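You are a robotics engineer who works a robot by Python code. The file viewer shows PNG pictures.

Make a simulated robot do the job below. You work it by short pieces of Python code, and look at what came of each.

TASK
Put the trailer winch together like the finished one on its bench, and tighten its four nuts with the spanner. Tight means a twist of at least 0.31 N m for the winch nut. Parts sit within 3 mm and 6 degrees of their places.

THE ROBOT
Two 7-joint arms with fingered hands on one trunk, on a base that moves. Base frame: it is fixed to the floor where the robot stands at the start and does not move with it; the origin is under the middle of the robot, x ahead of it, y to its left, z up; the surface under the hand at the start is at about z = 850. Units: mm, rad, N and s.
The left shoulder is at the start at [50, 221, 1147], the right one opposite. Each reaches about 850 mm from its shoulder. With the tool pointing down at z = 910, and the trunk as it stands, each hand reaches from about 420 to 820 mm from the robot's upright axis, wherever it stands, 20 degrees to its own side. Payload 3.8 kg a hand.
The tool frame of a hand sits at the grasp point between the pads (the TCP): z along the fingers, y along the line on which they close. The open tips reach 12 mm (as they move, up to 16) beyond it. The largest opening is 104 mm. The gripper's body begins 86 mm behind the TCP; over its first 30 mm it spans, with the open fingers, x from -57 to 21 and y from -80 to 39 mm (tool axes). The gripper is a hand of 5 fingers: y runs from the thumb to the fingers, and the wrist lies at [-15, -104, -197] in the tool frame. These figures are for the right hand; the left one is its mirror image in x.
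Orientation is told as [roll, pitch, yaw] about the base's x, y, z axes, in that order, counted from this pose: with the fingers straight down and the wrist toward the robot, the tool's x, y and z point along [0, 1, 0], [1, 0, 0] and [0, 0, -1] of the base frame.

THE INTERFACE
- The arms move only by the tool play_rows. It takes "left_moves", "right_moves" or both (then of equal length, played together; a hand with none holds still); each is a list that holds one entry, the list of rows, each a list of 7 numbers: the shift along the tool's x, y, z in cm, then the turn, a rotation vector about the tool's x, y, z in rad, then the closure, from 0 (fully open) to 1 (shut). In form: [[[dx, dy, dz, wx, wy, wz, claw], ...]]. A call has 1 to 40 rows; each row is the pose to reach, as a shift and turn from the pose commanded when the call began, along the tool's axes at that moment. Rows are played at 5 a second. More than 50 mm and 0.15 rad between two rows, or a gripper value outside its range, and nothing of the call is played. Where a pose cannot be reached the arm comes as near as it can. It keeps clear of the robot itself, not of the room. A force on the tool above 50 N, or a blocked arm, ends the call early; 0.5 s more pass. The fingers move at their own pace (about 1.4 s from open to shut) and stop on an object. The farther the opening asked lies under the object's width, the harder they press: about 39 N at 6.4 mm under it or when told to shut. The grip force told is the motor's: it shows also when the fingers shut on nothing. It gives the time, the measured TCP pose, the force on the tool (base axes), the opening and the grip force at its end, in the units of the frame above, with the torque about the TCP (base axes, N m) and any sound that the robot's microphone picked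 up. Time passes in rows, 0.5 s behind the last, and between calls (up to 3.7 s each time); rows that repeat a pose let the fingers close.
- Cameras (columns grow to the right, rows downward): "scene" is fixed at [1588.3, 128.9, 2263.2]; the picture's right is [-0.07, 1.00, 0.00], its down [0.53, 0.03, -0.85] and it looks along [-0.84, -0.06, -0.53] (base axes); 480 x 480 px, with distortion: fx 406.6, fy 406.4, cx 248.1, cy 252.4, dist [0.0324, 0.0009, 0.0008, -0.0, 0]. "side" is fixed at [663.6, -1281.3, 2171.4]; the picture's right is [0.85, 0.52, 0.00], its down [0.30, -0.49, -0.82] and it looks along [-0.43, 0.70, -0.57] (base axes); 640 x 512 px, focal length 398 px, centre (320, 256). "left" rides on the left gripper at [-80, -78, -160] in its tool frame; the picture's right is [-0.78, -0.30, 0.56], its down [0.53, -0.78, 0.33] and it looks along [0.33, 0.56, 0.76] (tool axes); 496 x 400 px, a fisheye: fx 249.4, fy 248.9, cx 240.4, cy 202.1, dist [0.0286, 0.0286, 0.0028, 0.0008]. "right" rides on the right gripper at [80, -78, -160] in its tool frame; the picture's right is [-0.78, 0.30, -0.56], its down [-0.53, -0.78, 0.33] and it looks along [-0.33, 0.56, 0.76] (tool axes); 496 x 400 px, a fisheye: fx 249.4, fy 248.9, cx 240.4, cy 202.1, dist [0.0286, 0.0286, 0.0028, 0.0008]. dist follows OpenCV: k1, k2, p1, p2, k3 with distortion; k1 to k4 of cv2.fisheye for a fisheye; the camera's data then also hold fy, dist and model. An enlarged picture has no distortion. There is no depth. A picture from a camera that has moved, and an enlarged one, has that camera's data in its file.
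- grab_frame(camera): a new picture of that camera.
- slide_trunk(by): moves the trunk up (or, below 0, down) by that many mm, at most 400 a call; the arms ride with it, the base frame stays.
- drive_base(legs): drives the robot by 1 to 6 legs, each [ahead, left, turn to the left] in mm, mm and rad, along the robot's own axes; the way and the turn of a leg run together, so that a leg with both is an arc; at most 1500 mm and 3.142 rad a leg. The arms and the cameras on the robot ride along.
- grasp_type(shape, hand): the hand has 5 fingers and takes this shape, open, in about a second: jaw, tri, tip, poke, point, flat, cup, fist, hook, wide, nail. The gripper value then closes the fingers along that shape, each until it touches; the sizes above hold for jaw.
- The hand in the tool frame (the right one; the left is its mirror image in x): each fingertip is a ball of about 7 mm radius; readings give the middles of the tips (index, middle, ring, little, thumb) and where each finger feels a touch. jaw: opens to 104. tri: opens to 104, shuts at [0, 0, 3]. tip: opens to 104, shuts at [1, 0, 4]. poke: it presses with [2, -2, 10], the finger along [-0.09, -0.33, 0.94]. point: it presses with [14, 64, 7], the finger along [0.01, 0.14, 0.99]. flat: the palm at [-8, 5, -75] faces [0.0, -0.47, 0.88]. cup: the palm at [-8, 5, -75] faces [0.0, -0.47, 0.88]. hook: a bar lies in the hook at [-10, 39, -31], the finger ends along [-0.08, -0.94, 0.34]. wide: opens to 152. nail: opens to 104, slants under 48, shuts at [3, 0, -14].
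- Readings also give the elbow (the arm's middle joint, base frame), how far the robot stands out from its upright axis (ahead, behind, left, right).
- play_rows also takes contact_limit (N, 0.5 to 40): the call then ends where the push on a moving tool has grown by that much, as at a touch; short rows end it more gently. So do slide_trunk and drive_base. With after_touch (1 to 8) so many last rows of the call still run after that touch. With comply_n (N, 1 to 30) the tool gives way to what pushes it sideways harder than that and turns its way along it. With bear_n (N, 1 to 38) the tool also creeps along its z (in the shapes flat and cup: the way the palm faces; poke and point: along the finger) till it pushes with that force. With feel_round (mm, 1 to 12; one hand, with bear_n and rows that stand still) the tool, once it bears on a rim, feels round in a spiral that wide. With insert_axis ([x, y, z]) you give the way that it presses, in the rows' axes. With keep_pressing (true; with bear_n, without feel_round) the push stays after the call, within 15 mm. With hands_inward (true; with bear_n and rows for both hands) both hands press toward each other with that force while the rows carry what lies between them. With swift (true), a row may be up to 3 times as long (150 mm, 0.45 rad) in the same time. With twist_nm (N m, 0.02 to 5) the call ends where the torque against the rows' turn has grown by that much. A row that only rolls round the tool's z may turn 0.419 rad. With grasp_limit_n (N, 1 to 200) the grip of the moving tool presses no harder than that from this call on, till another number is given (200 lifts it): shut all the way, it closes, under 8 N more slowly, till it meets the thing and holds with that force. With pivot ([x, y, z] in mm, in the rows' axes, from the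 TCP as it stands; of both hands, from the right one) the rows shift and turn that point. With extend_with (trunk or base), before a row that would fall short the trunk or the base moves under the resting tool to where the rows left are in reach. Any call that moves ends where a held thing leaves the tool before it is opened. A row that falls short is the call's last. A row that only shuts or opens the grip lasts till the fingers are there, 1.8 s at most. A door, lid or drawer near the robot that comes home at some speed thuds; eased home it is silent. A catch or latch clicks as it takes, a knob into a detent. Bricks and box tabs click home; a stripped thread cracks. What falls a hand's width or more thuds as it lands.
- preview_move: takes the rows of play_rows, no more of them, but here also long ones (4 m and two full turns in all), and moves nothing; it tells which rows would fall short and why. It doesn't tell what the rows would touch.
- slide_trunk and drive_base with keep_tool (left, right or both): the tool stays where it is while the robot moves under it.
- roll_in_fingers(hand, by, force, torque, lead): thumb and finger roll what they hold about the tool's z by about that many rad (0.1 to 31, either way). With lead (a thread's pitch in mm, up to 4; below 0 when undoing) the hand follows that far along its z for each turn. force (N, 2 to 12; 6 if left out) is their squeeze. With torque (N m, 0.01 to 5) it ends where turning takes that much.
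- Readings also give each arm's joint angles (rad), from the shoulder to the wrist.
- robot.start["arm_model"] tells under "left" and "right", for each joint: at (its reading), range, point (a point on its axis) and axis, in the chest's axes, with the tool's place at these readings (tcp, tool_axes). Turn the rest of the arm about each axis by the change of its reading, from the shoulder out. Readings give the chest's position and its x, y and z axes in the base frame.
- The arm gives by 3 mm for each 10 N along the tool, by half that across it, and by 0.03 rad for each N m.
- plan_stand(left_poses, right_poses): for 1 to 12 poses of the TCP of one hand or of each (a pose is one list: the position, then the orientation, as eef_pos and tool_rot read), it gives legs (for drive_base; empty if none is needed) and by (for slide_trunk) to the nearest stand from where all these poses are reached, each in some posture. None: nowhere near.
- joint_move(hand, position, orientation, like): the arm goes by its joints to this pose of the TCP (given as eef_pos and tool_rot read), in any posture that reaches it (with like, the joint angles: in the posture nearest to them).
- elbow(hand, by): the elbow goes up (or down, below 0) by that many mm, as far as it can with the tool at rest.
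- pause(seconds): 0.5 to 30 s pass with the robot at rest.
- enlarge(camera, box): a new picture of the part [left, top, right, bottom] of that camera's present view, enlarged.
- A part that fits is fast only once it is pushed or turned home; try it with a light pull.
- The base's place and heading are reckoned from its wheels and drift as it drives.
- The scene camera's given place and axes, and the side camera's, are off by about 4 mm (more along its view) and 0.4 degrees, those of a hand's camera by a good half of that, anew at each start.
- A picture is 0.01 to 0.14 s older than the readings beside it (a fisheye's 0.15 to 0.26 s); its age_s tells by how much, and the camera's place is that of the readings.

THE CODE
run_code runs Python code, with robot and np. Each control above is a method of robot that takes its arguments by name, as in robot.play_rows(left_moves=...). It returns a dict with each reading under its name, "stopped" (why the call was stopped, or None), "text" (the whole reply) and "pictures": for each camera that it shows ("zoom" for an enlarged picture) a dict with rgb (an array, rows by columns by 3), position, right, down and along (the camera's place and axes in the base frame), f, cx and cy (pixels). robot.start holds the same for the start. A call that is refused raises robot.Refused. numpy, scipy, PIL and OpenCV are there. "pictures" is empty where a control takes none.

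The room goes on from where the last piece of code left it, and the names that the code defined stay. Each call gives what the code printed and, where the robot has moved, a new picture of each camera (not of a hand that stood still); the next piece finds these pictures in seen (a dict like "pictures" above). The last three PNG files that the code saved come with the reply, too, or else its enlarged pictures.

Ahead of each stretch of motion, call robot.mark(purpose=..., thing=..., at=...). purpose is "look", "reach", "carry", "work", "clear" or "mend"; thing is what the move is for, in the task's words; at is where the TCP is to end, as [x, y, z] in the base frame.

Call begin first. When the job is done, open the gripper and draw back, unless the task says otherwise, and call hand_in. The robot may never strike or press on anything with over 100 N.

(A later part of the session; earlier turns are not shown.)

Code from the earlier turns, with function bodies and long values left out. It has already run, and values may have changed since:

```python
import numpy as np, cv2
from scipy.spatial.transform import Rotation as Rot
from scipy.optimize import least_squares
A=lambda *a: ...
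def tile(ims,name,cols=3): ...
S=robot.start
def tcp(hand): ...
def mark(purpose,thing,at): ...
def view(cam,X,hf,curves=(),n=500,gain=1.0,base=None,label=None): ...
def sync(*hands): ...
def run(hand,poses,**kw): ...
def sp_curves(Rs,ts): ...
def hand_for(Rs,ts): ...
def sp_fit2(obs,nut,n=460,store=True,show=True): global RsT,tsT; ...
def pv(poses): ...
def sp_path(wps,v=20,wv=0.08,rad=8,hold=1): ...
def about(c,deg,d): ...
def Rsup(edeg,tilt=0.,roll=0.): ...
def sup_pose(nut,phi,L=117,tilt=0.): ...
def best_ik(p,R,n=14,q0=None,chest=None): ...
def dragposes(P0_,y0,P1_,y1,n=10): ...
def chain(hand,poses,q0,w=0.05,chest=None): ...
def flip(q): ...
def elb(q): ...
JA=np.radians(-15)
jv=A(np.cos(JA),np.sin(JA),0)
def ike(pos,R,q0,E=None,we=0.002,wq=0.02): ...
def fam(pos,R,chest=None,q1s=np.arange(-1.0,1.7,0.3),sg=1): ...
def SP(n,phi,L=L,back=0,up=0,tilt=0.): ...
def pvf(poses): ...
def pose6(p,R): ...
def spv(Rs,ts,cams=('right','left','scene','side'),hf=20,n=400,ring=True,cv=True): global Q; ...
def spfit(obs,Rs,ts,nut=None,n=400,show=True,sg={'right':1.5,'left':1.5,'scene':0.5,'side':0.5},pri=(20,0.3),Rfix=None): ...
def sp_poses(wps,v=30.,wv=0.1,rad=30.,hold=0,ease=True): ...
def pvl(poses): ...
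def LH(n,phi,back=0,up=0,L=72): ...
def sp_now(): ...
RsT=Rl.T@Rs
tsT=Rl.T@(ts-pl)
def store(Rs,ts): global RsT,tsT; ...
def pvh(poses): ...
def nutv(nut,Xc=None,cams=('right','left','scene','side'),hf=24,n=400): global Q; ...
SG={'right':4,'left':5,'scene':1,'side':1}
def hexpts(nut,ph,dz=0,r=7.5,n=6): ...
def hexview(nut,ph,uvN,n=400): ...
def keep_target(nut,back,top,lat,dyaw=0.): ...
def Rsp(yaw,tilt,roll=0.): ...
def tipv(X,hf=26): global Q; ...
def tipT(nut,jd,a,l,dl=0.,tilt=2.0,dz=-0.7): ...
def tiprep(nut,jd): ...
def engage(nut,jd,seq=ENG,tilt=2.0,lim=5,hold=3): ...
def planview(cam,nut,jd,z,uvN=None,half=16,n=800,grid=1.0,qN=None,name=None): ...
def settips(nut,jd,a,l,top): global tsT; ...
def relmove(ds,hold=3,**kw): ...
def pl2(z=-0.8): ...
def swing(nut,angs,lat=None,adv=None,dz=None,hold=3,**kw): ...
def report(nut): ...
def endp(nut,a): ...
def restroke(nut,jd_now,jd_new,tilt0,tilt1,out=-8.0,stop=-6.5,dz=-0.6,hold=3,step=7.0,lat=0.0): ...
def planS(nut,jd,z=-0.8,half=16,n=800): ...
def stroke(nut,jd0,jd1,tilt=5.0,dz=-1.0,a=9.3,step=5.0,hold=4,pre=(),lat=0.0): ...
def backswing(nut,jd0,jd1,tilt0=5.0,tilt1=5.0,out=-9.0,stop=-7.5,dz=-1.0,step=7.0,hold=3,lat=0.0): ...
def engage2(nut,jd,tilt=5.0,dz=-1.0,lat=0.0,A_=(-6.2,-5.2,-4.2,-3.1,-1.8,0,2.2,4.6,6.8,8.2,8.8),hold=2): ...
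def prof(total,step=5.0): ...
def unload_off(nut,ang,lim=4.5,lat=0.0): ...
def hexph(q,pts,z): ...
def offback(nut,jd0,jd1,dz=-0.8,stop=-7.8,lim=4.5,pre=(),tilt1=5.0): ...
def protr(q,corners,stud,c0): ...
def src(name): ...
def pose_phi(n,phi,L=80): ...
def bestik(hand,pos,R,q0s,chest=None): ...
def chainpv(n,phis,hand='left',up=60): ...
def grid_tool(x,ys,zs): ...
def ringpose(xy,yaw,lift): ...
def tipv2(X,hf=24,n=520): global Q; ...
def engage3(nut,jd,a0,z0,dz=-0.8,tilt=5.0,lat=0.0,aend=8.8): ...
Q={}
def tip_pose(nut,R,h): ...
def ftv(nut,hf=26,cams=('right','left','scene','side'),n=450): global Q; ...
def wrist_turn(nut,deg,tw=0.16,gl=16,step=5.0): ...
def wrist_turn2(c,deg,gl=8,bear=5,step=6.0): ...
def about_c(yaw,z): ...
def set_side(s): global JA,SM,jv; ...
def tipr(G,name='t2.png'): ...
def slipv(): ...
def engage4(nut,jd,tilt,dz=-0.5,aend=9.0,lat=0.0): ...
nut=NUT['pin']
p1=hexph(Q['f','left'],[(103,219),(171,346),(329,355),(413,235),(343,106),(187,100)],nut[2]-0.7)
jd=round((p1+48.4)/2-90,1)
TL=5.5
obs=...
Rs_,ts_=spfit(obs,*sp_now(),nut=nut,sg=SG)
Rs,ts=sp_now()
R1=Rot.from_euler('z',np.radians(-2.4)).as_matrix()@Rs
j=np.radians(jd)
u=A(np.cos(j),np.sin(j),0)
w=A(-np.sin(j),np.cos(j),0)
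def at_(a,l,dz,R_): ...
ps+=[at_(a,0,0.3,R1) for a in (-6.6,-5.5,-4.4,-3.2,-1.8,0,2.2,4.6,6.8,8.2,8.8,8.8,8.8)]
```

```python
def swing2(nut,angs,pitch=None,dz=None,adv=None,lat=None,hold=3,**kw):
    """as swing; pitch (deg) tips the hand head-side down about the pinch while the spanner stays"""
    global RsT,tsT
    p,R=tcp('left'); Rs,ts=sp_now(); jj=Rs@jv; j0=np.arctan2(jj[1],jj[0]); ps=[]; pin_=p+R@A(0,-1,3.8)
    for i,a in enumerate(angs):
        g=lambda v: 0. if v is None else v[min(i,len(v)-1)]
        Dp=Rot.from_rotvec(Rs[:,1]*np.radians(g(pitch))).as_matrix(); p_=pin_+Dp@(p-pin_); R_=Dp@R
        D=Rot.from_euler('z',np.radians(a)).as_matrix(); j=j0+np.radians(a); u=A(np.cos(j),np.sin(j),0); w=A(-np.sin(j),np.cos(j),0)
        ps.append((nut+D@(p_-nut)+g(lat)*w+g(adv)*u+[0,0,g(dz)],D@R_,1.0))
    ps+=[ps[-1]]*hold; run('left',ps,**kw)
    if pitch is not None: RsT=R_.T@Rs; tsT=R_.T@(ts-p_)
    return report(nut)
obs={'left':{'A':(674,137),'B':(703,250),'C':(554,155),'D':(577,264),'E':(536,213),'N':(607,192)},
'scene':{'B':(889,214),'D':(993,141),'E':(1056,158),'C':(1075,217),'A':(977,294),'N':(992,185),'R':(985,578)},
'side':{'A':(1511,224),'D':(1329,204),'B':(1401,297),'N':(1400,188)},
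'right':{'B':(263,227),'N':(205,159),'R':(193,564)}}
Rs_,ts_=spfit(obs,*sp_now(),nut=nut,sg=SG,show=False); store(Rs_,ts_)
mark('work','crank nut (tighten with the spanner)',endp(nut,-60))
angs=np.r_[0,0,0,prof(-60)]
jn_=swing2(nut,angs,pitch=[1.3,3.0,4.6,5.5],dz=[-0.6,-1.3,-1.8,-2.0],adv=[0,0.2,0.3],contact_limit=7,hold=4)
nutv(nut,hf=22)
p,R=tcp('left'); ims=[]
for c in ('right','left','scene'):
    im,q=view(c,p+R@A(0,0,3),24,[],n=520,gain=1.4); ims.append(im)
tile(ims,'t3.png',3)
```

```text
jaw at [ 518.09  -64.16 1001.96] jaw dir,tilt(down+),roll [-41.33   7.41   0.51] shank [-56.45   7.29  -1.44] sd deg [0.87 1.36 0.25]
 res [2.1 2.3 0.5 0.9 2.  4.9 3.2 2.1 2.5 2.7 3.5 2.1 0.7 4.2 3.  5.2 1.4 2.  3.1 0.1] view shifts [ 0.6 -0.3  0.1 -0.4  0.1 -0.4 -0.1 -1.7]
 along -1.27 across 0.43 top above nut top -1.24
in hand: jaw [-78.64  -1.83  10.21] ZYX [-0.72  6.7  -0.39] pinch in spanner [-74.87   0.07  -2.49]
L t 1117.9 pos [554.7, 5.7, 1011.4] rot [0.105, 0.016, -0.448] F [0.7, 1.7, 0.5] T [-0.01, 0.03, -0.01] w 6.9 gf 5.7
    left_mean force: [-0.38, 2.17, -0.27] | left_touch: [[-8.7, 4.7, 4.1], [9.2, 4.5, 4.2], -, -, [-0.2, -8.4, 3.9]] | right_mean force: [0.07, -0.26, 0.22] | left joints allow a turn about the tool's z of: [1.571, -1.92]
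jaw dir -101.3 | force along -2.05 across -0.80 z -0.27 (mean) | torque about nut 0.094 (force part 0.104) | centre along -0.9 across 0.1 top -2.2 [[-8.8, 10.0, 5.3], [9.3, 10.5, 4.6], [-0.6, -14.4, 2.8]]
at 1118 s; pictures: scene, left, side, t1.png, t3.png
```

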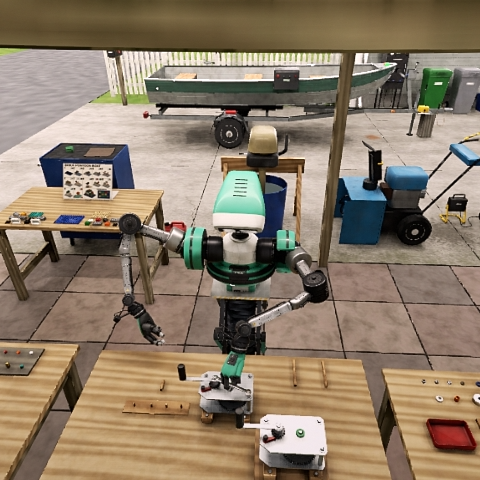

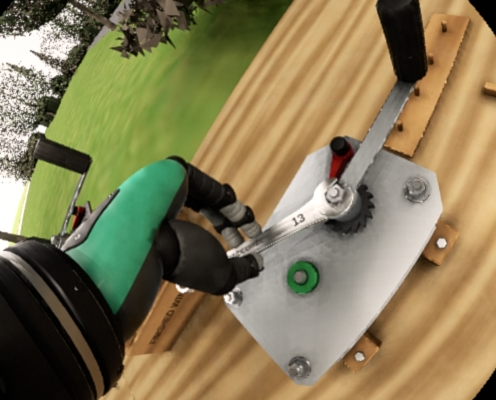

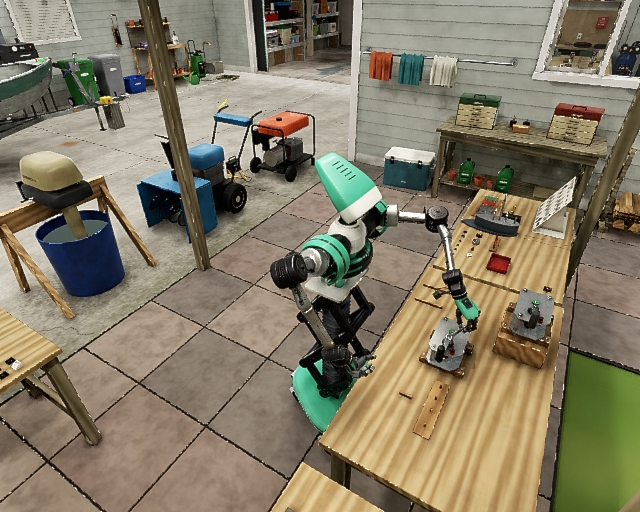

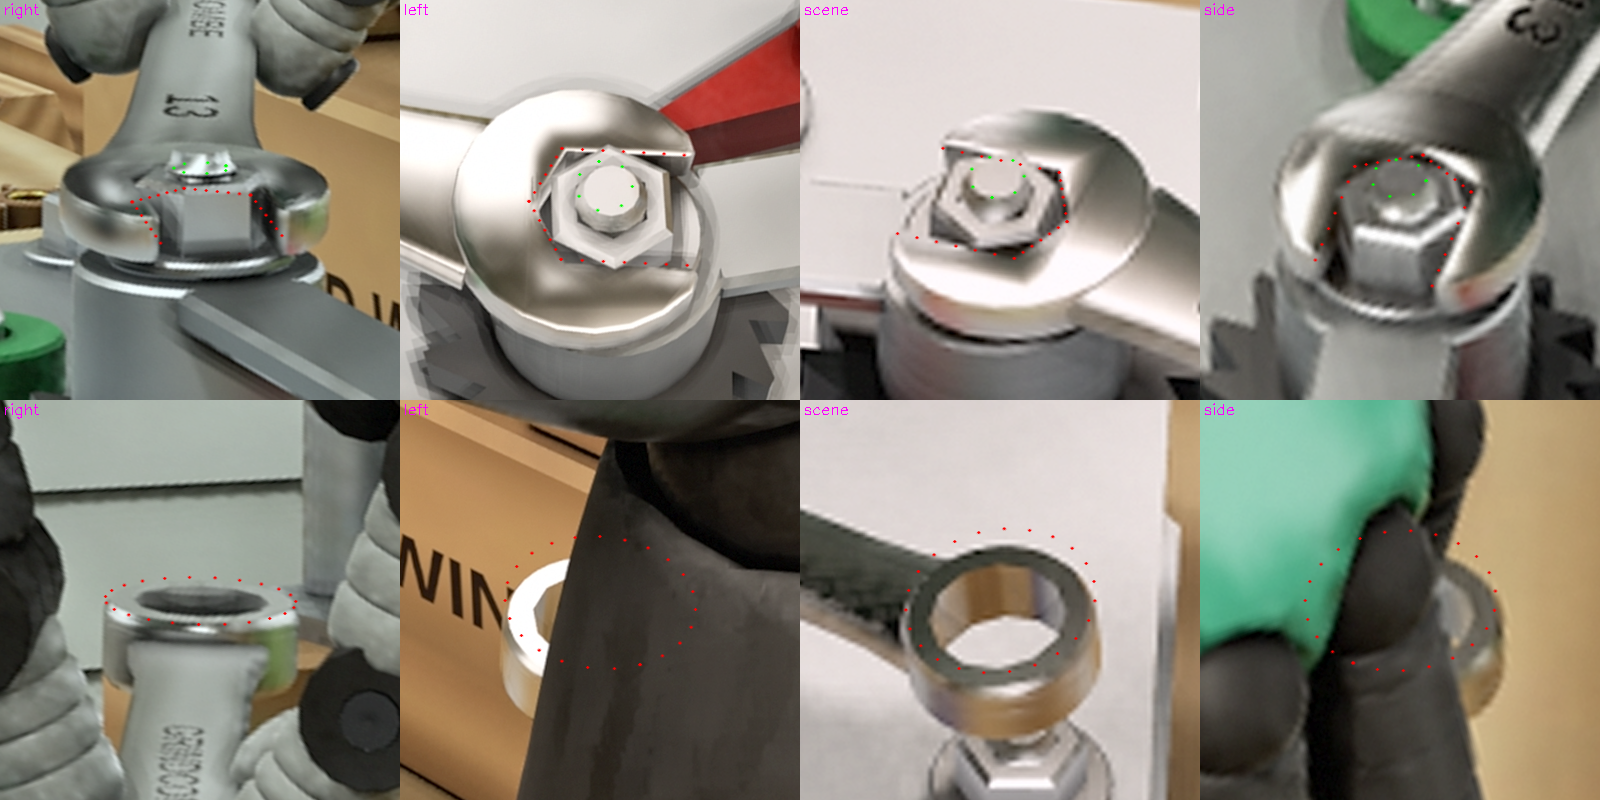

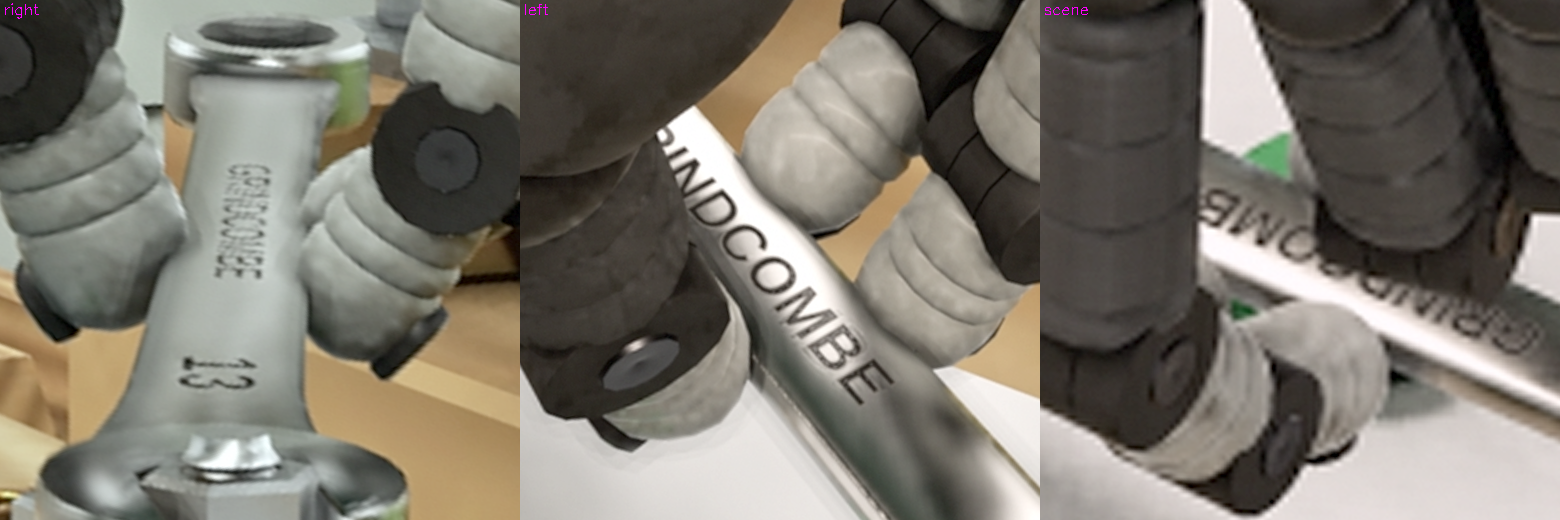

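```python
for n in ['swing2','swing','prof','endp','relmove','sp_now','hand_for','sp_poses','tipT','tiprep','report','nutv','play','run','go','path','pvh','spfit','store','engage4','mark']:
    try:
        print('#####',n); r=src(n)
        if r: print(r)
    except Exception as e:
        print('ERR',n,e)
```

```text
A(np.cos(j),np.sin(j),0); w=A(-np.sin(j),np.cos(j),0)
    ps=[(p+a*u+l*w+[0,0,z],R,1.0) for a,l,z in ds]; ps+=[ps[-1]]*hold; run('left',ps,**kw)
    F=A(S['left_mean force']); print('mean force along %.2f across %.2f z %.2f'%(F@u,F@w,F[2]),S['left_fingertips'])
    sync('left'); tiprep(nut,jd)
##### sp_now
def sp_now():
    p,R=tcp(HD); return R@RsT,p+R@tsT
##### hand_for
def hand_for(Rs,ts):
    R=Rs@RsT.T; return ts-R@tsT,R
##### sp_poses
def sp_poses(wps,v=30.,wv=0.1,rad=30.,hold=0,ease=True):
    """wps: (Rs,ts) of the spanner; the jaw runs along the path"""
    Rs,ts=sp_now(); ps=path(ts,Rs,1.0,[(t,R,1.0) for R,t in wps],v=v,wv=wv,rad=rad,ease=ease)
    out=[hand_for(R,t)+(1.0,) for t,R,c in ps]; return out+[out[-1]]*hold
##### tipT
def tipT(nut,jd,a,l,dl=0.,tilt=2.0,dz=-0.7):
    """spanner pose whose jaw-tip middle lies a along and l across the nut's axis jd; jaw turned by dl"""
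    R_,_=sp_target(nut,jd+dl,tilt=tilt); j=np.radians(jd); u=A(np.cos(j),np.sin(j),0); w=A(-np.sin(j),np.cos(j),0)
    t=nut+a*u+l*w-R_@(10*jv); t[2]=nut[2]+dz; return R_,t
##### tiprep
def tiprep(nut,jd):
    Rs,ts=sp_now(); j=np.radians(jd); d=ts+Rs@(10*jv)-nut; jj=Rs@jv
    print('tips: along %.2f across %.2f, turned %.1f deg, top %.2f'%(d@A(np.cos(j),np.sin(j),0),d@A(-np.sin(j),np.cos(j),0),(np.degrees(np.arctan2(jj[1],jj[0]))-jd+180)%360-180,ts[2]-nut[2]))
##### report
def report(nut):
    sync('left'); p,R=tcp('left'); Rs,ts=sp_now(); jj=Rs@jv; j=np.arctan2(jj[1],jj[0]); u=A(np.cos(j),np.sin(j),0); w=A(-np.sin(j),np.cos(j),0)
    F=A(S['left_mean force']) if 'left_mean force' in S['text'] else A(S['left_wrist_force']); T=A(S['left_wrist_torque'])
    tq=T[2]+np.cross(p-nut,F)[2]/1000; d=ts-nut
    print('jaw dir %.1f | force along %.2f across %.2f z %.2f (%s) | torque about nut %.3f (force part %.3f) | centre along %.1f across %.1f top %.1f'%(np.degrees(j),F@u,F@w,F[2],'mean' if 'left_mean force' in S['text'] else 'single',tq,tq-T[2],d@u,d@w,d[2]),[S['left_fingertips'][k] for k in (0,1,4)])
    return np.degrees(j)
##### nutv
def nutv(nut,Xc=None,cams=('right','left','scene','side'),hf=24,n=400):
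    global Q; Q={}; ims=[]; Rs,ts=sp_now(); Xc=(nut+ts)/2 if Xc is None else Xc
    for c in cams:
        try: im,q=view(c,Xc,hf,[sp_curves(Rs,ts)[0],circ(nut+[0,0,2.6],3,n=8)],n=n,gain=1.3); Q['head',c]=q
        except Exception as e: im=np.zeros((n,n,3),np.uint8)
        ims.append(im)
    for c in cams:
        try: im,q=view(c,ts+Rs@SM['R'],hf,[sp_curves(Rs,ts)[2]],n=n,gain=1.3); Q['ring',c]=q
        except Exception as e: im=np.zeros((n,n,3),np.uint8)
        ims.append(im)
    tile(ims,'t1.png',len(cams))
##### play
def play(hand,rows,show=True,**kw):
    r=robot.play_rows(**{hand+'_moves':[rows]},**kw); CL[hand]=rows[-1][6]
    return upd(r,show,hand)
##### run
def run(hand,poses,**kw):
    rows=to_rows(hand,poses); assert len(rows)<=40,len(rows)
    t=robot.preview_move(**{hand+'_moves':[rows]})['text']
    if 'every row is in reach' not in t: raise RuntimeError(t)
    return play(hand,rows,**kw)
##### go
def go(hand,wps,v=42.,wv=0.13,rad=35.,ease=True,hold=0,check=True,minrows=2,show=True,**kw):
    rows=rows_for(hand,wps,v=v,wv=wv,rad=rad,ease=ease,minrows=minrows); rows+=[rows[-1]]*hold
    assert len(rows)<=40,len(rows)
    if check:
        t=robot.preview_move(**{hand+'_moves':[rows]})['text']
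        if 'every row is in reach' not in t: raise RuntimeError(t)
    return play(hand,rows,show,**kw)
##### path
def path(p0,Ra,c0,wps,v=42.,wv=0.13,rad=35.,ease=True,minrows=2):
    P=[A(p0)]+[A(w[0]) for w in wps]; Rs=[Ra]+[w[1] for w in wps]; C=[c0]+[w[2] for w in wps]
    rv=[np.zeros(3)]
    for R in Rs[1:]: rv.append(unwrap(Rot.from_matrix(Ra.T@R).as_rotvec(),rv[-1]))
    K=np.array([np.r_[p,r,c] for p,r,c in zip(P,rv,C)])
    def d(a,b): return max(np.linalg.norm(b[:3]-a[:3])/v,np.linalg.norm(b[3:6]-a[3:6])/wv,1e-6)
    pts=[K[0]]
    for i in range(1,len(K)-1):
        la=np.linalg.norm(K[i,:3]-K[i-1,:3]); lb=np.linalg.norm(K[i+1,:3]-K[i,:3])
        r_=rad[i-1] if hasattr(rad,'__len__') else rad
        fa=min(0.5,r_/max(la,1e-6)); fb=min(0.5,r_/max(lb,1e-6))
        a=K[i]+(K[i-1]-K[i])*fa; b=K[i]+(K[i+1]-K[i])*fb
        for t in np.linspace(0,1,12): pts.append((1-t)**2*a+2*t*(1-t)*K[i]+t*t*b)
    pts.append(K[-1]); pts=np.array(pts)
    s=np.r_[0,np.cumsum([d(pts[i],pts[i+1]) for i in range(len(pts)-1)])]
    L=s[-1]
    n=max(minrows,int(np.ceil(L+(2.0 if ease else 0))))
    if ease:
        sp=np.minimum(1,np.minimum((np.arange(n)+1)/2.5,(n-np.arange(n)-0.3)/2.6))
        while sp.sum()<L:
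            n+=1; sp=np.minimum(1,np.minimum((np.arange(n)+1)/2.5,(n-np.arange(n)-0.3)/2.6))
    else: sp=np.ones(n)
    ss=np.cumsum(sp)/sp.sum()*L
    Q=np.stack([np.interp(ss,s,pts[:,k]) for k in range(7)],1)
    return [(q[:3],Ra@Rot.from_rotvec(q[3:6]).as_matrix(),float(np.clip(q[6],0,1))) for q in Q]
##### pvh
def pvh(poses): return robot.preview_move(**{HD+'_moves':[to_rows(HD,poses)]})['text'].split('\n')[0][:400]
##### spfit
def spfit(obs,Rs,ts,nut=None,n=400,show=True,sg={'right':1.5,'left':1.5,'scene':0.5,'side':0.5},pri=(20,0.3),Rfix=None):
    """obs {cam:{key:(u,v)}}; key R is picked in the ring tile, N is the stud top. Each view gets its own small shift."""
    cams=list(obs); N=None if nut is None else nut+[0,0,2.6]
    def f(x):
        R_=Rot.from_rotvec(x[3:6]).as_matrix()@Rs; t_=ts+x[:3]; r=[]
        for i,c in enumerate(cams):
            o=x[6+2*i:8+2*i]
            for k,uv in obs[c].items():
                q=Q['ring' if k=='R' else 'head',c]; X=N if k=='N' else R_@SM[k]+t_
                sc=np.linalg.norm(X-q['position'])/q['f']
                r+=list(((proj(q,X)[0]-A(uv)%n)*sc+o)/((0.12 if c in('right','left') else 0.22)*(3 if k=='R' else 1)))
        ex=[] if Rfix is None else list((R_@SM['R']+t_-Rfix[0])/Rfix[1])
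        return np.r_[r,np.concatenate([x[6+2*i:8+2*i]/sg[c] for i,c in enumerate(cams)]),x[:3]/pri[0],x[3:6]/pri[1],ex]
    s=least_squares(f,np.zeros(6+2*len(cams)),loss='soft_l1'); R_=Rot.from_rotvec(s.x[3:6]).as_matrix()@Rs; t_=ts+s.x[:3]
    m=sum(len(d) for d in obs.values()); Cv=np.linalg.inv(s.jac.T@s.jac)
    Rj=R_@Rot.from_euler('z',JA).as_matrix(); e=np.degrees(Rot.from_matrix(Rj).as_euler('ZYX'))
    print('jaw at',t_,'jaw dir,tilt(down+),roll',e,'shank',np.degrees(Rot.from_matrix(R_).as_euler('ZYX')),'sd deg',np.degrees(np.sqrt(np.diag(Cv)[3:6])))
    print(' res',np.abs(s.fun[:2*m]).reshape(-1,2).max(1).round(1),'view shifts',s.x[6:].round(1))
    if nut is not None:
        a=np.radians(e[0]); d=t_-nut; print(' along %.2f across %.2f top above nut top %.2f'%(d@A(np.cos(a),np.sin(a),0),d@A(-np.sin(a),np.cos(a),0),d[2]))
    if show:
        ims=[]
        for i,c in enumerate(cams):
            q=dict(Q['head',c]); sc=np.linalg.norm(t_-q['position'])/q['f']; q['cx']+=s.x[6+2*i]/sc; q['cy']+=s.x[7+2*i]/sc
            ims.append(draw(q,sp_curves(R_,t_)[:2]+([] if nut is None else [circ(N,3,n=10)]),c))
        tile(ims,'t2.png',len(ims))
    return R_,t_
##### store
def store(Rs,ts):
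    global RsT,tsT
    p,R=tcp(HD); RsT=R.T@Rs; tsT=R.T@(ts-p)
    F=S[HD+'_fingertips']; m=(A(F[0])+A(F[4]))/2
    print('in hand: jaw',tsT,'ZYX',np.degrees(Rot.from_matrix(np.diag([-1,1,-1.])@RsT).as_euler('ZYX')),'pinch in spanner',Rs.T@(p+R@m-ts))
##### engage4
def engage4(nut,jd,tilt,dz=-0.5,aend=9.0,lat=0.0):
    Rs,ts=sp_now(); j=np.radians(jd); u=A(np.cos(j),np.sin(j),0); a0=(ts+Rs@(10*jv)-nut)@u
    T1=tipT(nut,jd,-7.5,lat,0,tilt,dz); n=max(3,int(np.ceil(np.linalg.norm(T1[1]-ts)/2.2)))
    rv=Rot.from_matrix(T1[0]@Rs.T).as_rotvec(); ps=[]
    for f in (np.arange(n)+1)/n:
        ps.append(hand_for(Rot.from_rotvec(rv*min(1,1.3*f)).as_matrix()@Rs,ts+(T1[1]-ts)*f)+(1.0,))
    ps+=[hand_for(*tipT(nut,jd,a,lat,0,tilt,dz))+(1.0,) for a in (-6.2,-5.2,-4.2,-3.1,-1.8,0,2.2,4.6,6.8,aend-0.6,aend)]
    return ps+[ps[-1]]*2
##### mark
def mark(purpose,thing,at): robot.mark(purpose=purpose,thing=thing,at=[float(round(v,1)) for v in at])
at 1118 s; pictures: none, as the robot has not moved
```

```python
for n in ['swing2','swing','prof','endp']:
    print('#####',n); r=src(n)
print(nut,jd,JA,S['left_eef_pos'],S['left_tool_rot'],S['left_joints'] if 'left_joints' in S else list(S))
```

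```text
##### swing2
##### swing
##### prof
##### endp
[ 518.76  -65.32 1003.2 ] -41.6 0.2617993877991494 [554.56, 5.19, 1011.65] [0.1028, 0.0155, -0.4472] ['stopped', 'text', 'time', 'left_eef_pos', 'left_tool_rot', 'left_wrist_force', 'left_wrist_torque', 'left_gripper_width', 'left_gripper_force', 'left_shape', 'left_fingertips', 'left_joint angles', 'left_elbow', 'right_eef_pos', 'right_tool_rot', 'right_wrist_force', 'right_wrist_torque', 'right_gripper_width', 'right_gripper_force', 'right_shape', 'right_fingertips', 'right_joint angles', 'right_elbow', 'trunk travel left (down, up)', 'robot x, y, heading', 'stands out', 'chest position', 'chest axes', 'pictures', 'arm_model', "right joints allow a turn about the tool's z of", 'left_mean force', 'right_mean force', 'right_touch', 'stopped in row 7 (right hand)', "left joints allow a turn about the tool's z of", 'left_touch', 'stopped in row 3 (left hand)', 'stopped in row 21 (left hand)', 'stopped in row 20 (left hand)', 'stopped in row 27 (right hand)', 'stopped in row 5 (left hand)', 'stopped in row 13 (left hand)', 'stopped in row 26 (right hand)', 'stopped in row 25 (right hand)', 'stopped in row 8 (right hand)', 'stopped in row 7 (left hand)', 'stopped in row 9 (left hand)', 'stopped in row 6 (left hand)', 'stopped in row 10 (left hand)', 'stopped in row 11 (left hand)', 'stopped in row 4 (left hand)', 'stopped in row 6 (right hand)', 'stopped in row 8 (left hand)', 'left_still pressing with', 'fingers rolled', 'strokes', 'stopped in row 9 (right hand)', 'stopped in row 10 (right hand)', 'heard', 'stopped in row 5 (right hand)', 'stopped in row 12 (left hand)']
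at 1118 s; pictures: none, as the robot has not moved
```

```python
import inspect
nutv(nut)
p,R=tcp('left')
for tot in (-50,-65,-80,-95):
    ps=[]
    for a in prof(tot):
        D=Rot.from_euler('z',np.radians(a)).as_matrix(); ps.append((nut+D@(p-nut),D@R,1.0))
    print(tot,ps[-1][0],pvh(ps))
print(S['left_joint angles'],S['left_elbow'],S['left_fingertips'])
```

```text
-50 [ 595.79  -47.42 1011.65] every row is in reach
-65 [ 597.79  -67.97 1011.65] every row is in reach
-80 [ 594.42  -88.33 1011.65] left hand would fall short: row 17, 18 (row 17: the arm is stretched; short by 7.0 mm and 0.087 rad; the last pose is in reach with the trunk moved by -50.0 mm; with extend_with the robot looks for a place from which the rows are in reach)
-95 [ 585.88 -107.13 1011.65] left hand would fall short: row 16, 17, 18, 19, 20, 21 (row 16: the arm is stretched; short by 3.0 mm and 0.035 rad; the last pose is in reach with the trunk moved by -200.0 mm; with extend_with the robot looks for a place from which the rows are in reach)
[1.677, 0.435, -1.845, 1.574, 1.073, -0.942, 0.89] [298.1, 318.1, 1288.9] [[-8.8, 10.0, 5.3], [9.3, 10.5, 4.6], [25.5, -3.4, -65.4], [37.2, -5.2, -71.3], [-0.6, -14.4, 2.8]]
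at 1118 s; pictures: scene, side, t1.png
```

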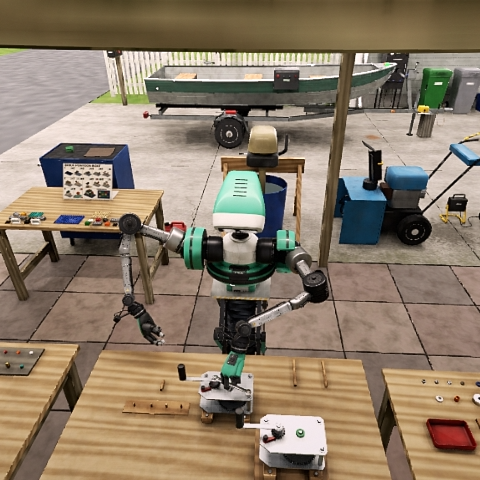

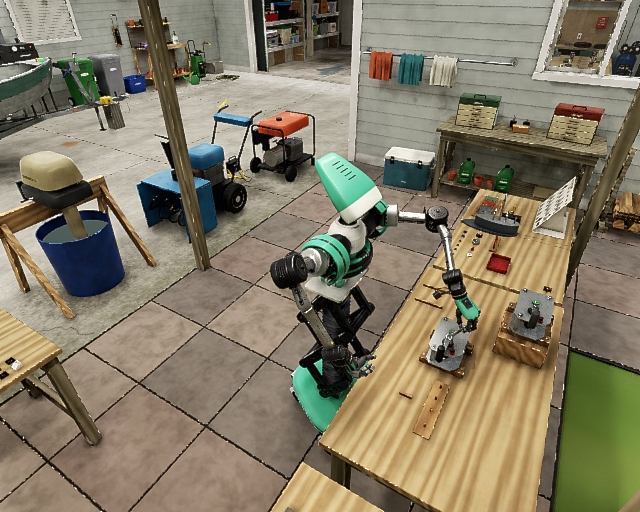

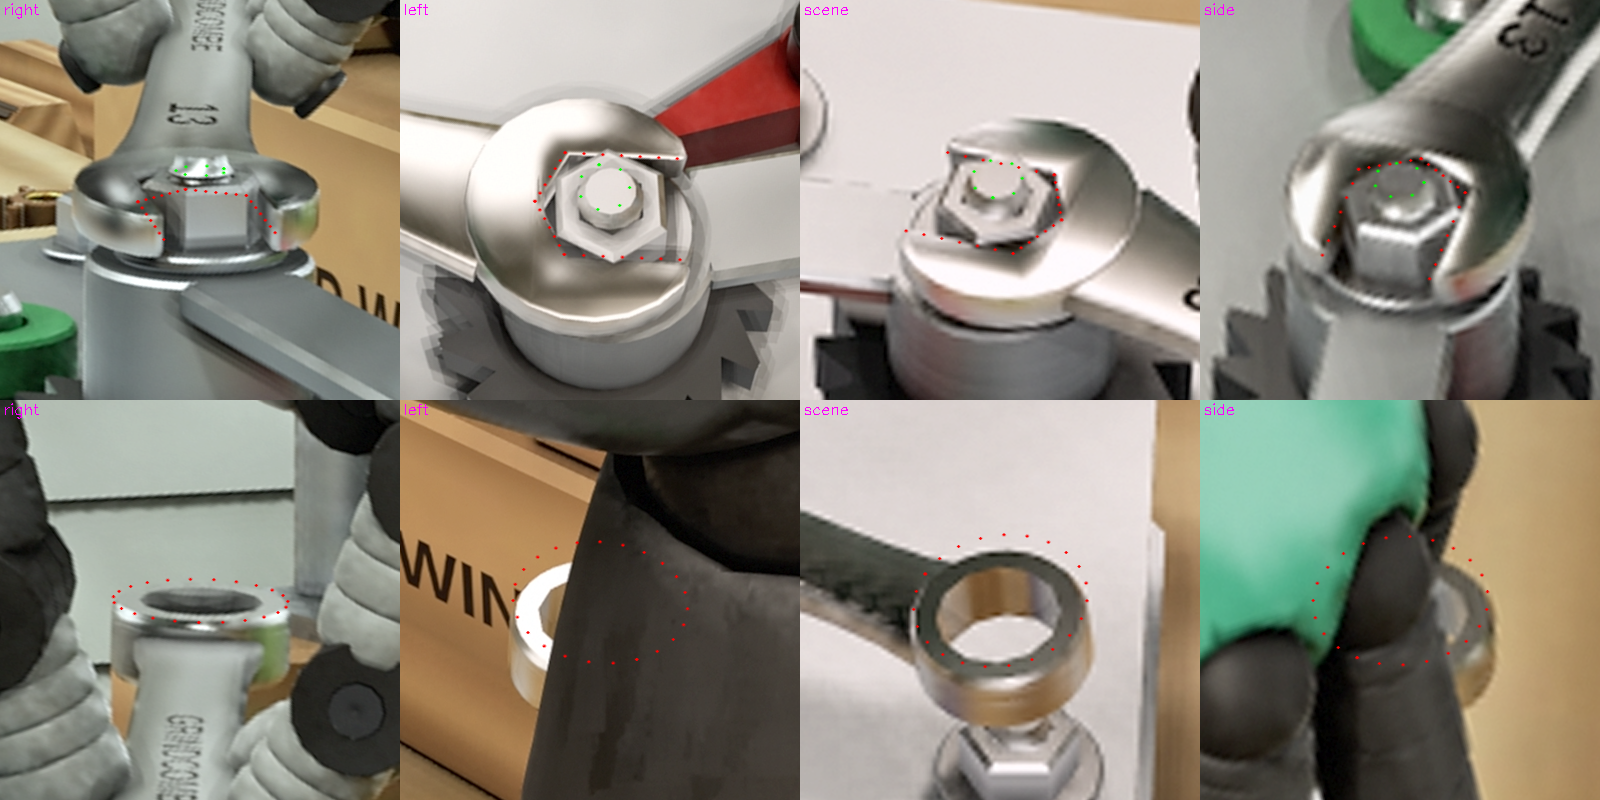

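```python
mark('work','winch nut on the crank',endp(nut,-50))
swing(nut,list(prof(-50,4.0)),hold=3,grasp_limit_n=8,twist_nm=0.45)
print(S['text'])
nutv(nut)
```

```text
L t 1121.6 pos [595.9, -46.7, 1012.8] rot [0.106, 0.012, -1.328] F [0.2, 3.7, -0.7] T [0.02, 0.03, -0.04] w 6.9 gf 7.9
    left_mean force: [0.15, 3.34, -0.36] | left_touch: [[-8.8, 4.9, 4.1], [8.5, 4.0, 2.9], -, -, [-0.6, -9.0, 4.1]] | right_mean force: [0.27, -0.12, 0.03] | left joints allow a turn about the tool's z of: [0.349, -2.269]
jaw dir -151.7 | force along -1.72 across -2.87 z -0.36 (mean) | torque about nut 0.217 (force part 0.257) | centre along -2.0 across -0.6 top -2.8 [[-9.0, 9.8, 4.1], [8.9, 10.6, 3.1], [-0.6, -14.7, 3.1]]
time: 1121.6
left_eef_pos: [595.9, -46.7, 1012.8]
left_tool_rot: [0.106, 0.012, -1.328]
left_wrist_force: [0.2, 3.7, -0.7]
left_mean force: [0.15, 3.34, -0.36]
left_wrist_torque: [0.02, 0.03, -0.04]
left_gripper_width: 6.9
left_gripper_force: 7.9
left_shape: tri
left_fingertips: [[-9.0, 9.8, 4.1], [8.9, 10.6, 3.1], [25.5, -3.4, -65.4], [37.2, -5.2, -71.3], [-0.6, -14.7, 3.1]]
left_touch: [[-8.8, 4.9, 4.1], [8.5, 4.0, 2.9], -, -, [-0.6, -9.0, 4.1]]
left_joint angles: [1.491, 0.213, -1.576, 0.97, 1.813, -0.911, -0.723]
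left_elbow: [308.3, 253.4, 1242.3]
right_eef_pos: [307.1, -324.2, 985.4]
right_tool_rot: [0.001, 1.356, -1.998]
right_wrist_force: [0.1, 0.7, -0.1]
right_mean force: [0.27, -0.12, 0.03]
right_wrist_torque: [0.02, 0.02, 0.01]
right_gripper_width: 29.3
right_gripper_force: 0.2
right_shape: tri
right_fingertips: [[8.6, 21.1, 4.1], [-9.1, 23.6, 3.9], [-24.3, -6.7, -55.9], [-36.6, -8.2, -60.8], [-0.9, -23.0, 3.4]]
right_joint angles: [-0.084, 2.152, -0.834, 2.126, 0.152, 0.559, -2.314]
right_elbow: [54.8, -479.5, 1413.8]
left joints allow a turn about the tool's z of: [0.349, -2.269]
trunk travel left (down, up): [-347.0, 109.0]
robot x, y, heading: [-2.0, -3.8, -0.0]
stands out: [654.0, 316.0, 321.0, 541.0]
chest position: [-20.1, 0.4, 1275.9]
chest axes: [[0.9994, 0.0, -0.0336], [0.0, 1.0, -0.0004], [0.0336, 0.0004, 0.9994]]
at 1122 s; pictures: scene, left, side, t1.png
```

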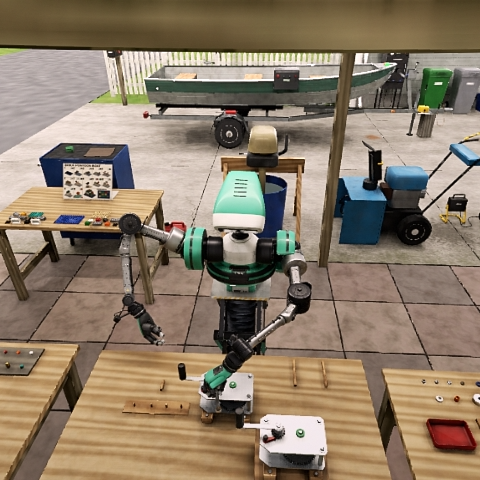

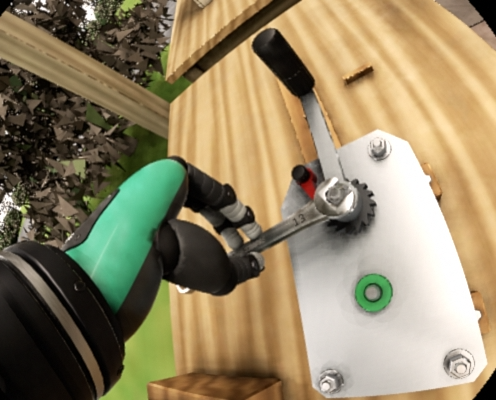

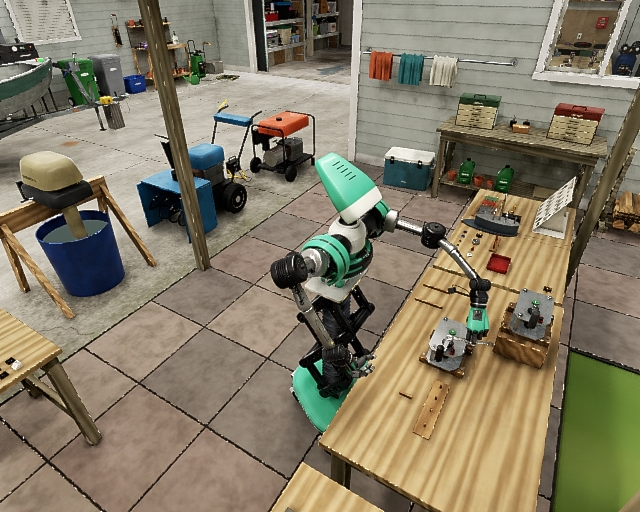

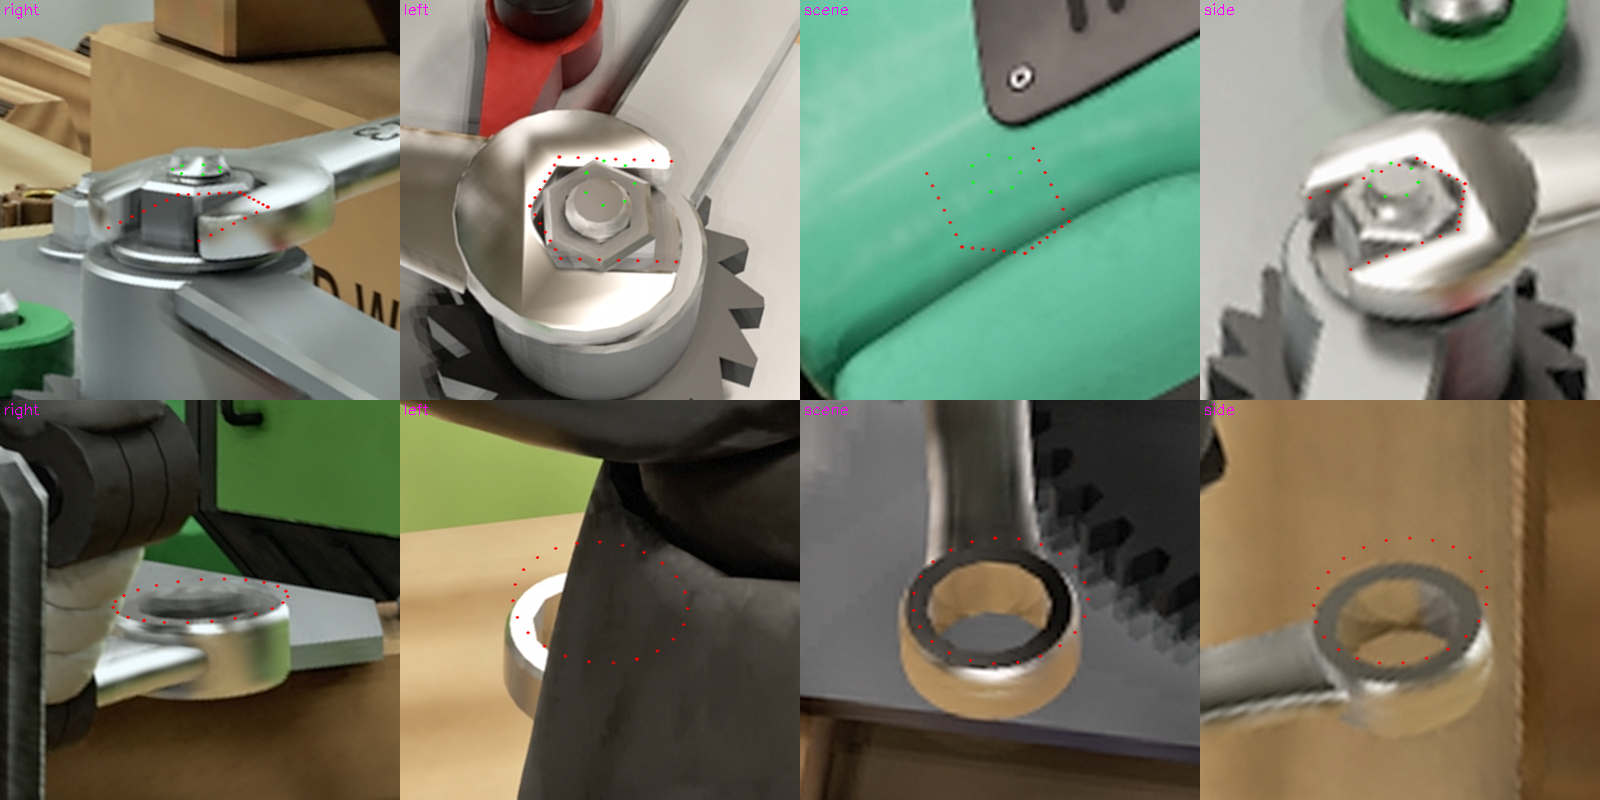

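```python
p,R=tcp('left')
from scipy.spatial.transform import Rotation as Rot
def rpy(R):
    R0=np.array([[0,1,0],[1,0,0],[0,0,-1.]]).T
    return Rot.from_matrix(R@R0.T).as_euler('xyz')
print(rpy(R))
for tot in (-15,-20,-25,-30,-35,-40,-45,-50,-55):
    ps=[]
    for a in prof(tot):
        D=Rot.from_euler('z',np.radians(a)).as_matrix(); ps.append((nut+D@(p-nut),D@R,1.0))
    print(tot,ps[-1][0],pvh(ps))
    r=robot.plan_stand(left_poses=[[*map(float,q[0]),*map(float,rpy(q[1]))] for q in (ps[0],ps[len(ps)//2],ps[-1])])
    print('   ',r['text'] if r else r)
print(robot.start['chest position'],robot.start['chest axes'],robot.start['trunk travel left (down, up)'],robot.start['stands out'])
```

```text
[ 0.1   0.01 -1.33]
-15 [ 598.75  -67.59 1011.23] every row is in reach
    legs: [[75.0, -75.0, 0.0]]
by: -100.0
-20 [ 598.25  -74.55 1011.23] every row is in reach
    legs: [[75.0, -75.0, 0.0]]
by: -100.0
-25 [ 597.14  -81.45 1011.23] left hand would fall short: row 7 (row 7: the arm is stretched; short by 3.0 mm and 0.035 rad; the last pose is in reach with the trunk moved by -50.0 mm; with extend_with the robot looks for a place from which the rows are in reach)
    legs: [[75.0, -75.0, 0.0]]
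by: -200.0
-30 [ 595.44  -88.21 1011.23] left hand would fall short: row 6, 7, 8 (row 6: the arm is stretched; short by 3.0 mm and 0.035 rad; the last pose is in reach with the trunk moved by -50.0 mm; with extend_with the robot looks for a place from which the rows are in reach)
    legs: [[75.0, 0.0, 0.0], [0.0, 0.0, -0.262]]
by: -100.0
-35 [ 593.15  -94.81 1011.23] left hand would fall short: row 6, 7, 8, 9 (row 6: the arm is stretched; short by 4.0 mm and 0.035 rad; the last pose is in reach with the trunk moved by -100.0 mm; with extend_with the robot looks for a place from which the rows are in reach)
    legs: [[75.0, 0.0, 0.0], [0.0, 0.0, -0.262]]
by: -100.0
-40 [ 590.29 -101.18 1011.23] left hand would fall short: row 6, 7, 8, 9, 10 (row 6: the arm is stretched; short by 4.0 mm and 0.035 rad; the last pose is in reach with the trunk moved by -150.0 mm; with extend_with the robot looks for a place from which the rows are in reach)
    legs: [[150.0, 0.0, 0.0]]
by: -200.0
-45 [ 586.9  -107.28 1011.23] left hand would fall short: row 6, 7, 8, 9, 10, 11 (row 6: the arm is stretched; short by 4.0 mm and 0.035 rad; the last pose is in reach with the trunk moved by -200.0 mm; with extend_with the robot looks for a place from which the rows are in reach)
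    legs: [[150.0, 0.0, 0.0]]
by: -200.0
-50 [ 582.98 -113.06 1011.23] left hand would fall short: row 6, 7, 8, 9, 10, 11, 12 (row 6: the arm is stretched; short by 4.0 mm and 0.035 rad; no clear posture reaches the last pose from here; it does with the base 100.0 mm ahead and 0.0 to the left; it does with the tool turned by [0.087, -0.524, 0.035] rad about the base axes; with extend_with the robot looks for a place from which the rows are in reach)
    legs: [[75.0, -75.0, 0.0], [0.0, 0.0, -0.262]]
by: -100.0
-55 [ 578.58 -118.47 1011.23] left hand would fall short: row 6, 7, 8, 9, 10, 11, 12, 13 (row 6: the arm is stretched; short by 4.0 mm and 0.035 rad; no clear posture reaches the last pose from here; it does with the base 100.0 mm ahead and 0.0 to the left and the trunk moved by -150.0; with extend_with the robot looks for a place from which the rows are in reach)
    legs: [[75.0, -75.0, 0.0], [0.0, 0.0, -0.262]]
by: -100.0
[10.9, -0.0, 1151.6] [[0.99, 0.0, -0.1411], [0.0, 1.0, 0.0], [0.1411, 0.0, 0.99]] [-225.0, 231.0] [571.0, 316.0, 473.0, 508.0]
at 1122 s; pictures: scene, side
```

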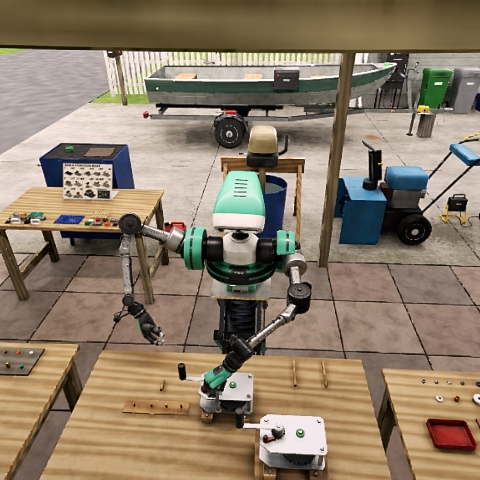

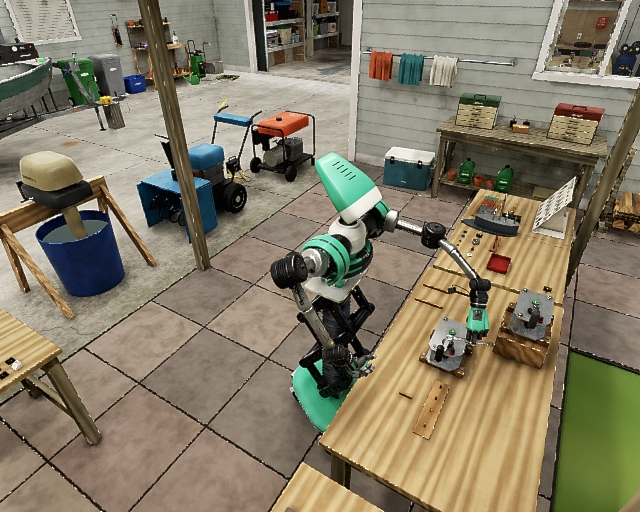

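```python
AM=robot.start['arm_model']
for h in ('left','right'):
    m=AM[h]; print(h,{k:(v if k!='joints' else None) for k,v in m.items()} if isinstance(m,dict) else type(m))
print(AM['left'])
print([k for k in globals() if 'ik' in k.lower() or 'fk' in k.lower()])
```

```text
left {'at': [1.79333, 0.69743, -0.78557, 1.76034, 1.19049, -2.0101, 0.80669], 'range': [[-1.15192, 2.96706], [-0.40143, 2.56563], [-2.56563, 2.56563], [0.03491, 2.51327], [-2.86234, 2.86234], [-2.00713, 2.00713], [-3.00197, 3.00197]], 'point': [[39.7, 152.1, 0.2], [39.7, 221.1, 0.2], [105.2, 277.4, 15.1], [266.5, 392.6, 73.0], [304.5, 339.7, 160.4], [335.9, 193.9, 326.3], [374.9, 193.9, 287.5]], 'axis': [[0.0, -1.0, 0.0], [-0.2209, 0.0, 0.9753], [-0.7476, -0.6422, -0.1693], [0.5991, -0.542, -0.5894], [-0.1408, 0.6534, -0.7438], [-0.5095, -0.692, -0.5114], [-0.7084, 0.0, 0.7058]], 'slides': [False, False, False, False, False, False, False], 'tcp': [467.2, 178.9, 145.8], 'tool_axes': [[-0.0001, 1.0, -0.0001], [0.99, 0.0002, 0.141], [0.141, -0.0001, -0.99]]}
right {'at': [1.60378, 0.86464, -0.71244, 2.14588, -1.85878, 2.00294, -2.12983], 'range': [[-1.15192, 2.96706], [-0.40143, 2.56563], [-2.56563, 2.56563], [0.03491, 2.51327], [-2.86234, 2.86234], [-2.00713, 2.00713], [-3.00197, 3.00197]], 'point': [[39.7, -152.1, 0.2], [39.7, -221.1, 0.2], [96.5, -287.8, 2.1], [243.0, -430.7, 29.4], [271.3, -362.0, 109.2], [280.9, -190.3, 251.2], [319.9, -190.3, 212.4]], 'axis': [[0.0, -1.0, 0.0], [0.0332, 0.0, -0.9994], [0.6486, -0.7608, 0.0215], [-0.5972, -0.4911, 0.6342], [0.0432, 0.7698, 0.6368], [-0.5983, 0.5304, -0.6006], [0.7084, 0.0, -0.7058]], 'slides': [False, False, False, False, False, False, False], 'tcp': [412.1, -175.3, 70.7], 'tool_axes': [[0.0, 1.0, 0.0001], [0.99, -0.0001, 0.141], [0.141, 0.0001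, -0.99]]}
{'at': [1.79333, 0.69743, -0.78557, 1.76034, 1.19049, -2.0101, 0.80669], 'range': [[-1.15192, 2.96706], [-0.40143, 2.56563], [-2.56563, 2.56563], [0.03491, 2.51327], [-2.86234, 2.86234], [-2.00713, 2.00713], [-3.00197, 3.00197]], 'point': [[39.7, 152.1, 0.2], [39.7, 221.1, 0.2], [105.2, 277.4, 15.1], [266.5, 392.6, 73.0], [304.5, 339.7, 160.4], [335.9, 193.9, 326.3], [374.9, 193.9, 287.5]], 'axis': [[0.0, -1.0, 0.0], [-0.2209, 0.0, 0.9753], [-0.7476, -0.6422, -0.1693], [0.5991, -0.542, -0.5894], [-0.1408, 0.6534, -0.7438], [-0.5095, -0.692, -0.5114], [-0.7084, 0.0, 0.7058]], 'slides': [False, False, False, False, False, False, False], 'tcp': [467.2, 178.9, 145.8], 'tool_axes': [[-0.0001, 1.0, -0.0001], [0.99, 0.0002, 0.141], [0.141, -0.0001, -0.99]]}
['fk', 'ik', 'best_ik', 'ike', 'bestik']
at 1122 s; pictures: none, as the robot has not moved
```

```python
def fk2(h,q,cp,CA):
    m=AM[h]; Rr=np.eye(3); t=np.zeros(3); P=[]
    for i in range(7):
        ax=A(*m['axis'][i]); pt=A(*m['point'][i]); Ri=Rot.from_rotvec(ax/np.linalg.norm(ax)*(q[i]-m['at'][i])).as_matrix()
        P.append(Rr@pt+t); t=t+Rr@(pt-Ri@pt); Rr=Rr@Ri
    return cp+CA@(Rr@A(*m['tcp'])+t),CA@Rr@np.array(m['tool_axes']).T,[cp+CA@x for x in P]
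def ik2(h,p,R,q0,cp,CA):
    rg_=np.array(AM[h]['range'])
    def f(q):
        a,B,_=fk2(h,q,cp,CA); return np.r_[a-p,Rot.from_matrix(B@R.T).as_rotvec()*200,0.3*(q-q0)]
    s=least_squares(f,np.clip(q0,rg_[:,0]+1e-3,rg_[:,1]-1e-3),bounds=(rg_[:,0],rg_[:,1]))
    return s.x,np.linalg.norm(s.fun[:3]),np.linalg.norm(s.fun[3:6])/200,np.minimum(s.x-rg_[:,0],rg_[:,1]-s.x)
def chest_at(d):
    f=-d/122.; cp=A(-20.1,0.4,1275.9)+f*A(29.0,0,-124.3); a=0.0336+f*0.108
    return cp,Rot.from_euler('y',a).as_matrix()
cp,CA=chest_at(0); qL=np.array(S['left_joint angles']); qR=np.array(S['right_joint angles'])
print(fk2('left',qL,cp,CA)[0],fk2('right',qR,cp,CA)[0])
p,R=tcp('left'); pr,Rr_=tcp('right')
for d in (0,-60,-120,-160,-200):
    cp,CA=chest_at(d); r=ik2('right',pr,Rr_,qR,cp,CA); print('d',d,'right',r[0].round(2),round(r[1],1),r[3].min().round(2))
    q=qL; o=[]
    for a in range(0,-61,-10):
        D=Rot.from_euler('z',np.radians(a)).as_matrix(); q,e1,e2,mg=ik2('left',nut+D@(p-nut),D@R,q,cp,CA); o.append('%d: e%.1f el%.2f m%.2f(%d)'%(a,e1,q[3],mg.min(),mg.argmin()))
    print('   ',' | '.join(o))
```

```text
[ 596.81  -47.3  1012.36] [ 306.08 -323.86  985.17]
d 0 right [-0.09  2.15 -0.83  2.12  0.15  0.56 -2.31] 0.0 0.39
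    0: e0.0 el0.97 m0.61(1) | -10: e0.0 el0.76 m0.49(1) | -20: e0.0 el0.42 m0.30(1) | -30: e6.7 el0.19 m0.16(3) | -40: e14.5 el0.19 m0.11(1) | -50: e21.1 el0.19 m0.06(1) | -60: e26.7 el0.19 m0.02(1)
d -60 right [ 0.11  2.37 -0.91  2.24  0.22  0.68 -2.3 ] 0.0 0.19
    0: e0.0 el1.10 m0.68(1) | -10: e0.0 el0.93 m0.58(1) | -20: e0.0 el0.71 m0.45(1) | -30: e0.0 el0.34 m0.23(1) | -40: e7.0 el0.19 m0.13(1) | -50: e13.8 el0.19 m0.08(1) | -60: e19.6 el0.19 m0.03(1)
d -120 right [ 0.33  2.57 -0.96  2.31  0.19  0.83 -2.2 ] 0.0 0.0
    0: e0.0 el1.17 m0.71(1) | -10: e0.0 el1.01 m0.61(1) | -20: e0.0 el0.83 m0.50(1) | -30: e0.0 el0.58 m0.35(1) | -40: e2.6 el0.19 m0.13(1) | -50: e9.5 el0.19 m0.09(1) | -60: e15.4 el0.19 m0.03(1)
d -160 right [ 0.66  2.57 -1.    2.32 -0.08  0.94 -1.89] 0.0 0.0
    0: e0.0 el1.19 m0.71(1) | -10: e0.0 el1.03 m0.62(1) | -20: e0.0 el0.85 m0.51(1) | -30: e0.0 el0.63 m0.37(1) | -40: e1.3 el0.19 m0.12(1) | -50: e8.2 el0.19 m0.09(1) | -60: e14.2 el0.19 m0.04(1)
d -200 right [ 0.94  2.57 -0.99  2.32 -0.23  1.09 -1.66] 0.0 0.0
    0: e0.0 el1.18 m0.71(1) | -10: e0.0 el1.03 m0.61(1) | -20: e0.0 el0.85 m0.50(1) | -30: e0.0 el0.62 m0.37(1) | -40: e1.3 el0.19 m0.12(1) | -50: e8.3 el0.19 m0.09(1) | -60: e14.3 el0.19 m0.04(1)
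at 1122 s; pictures: none, as the robot has not moved
```

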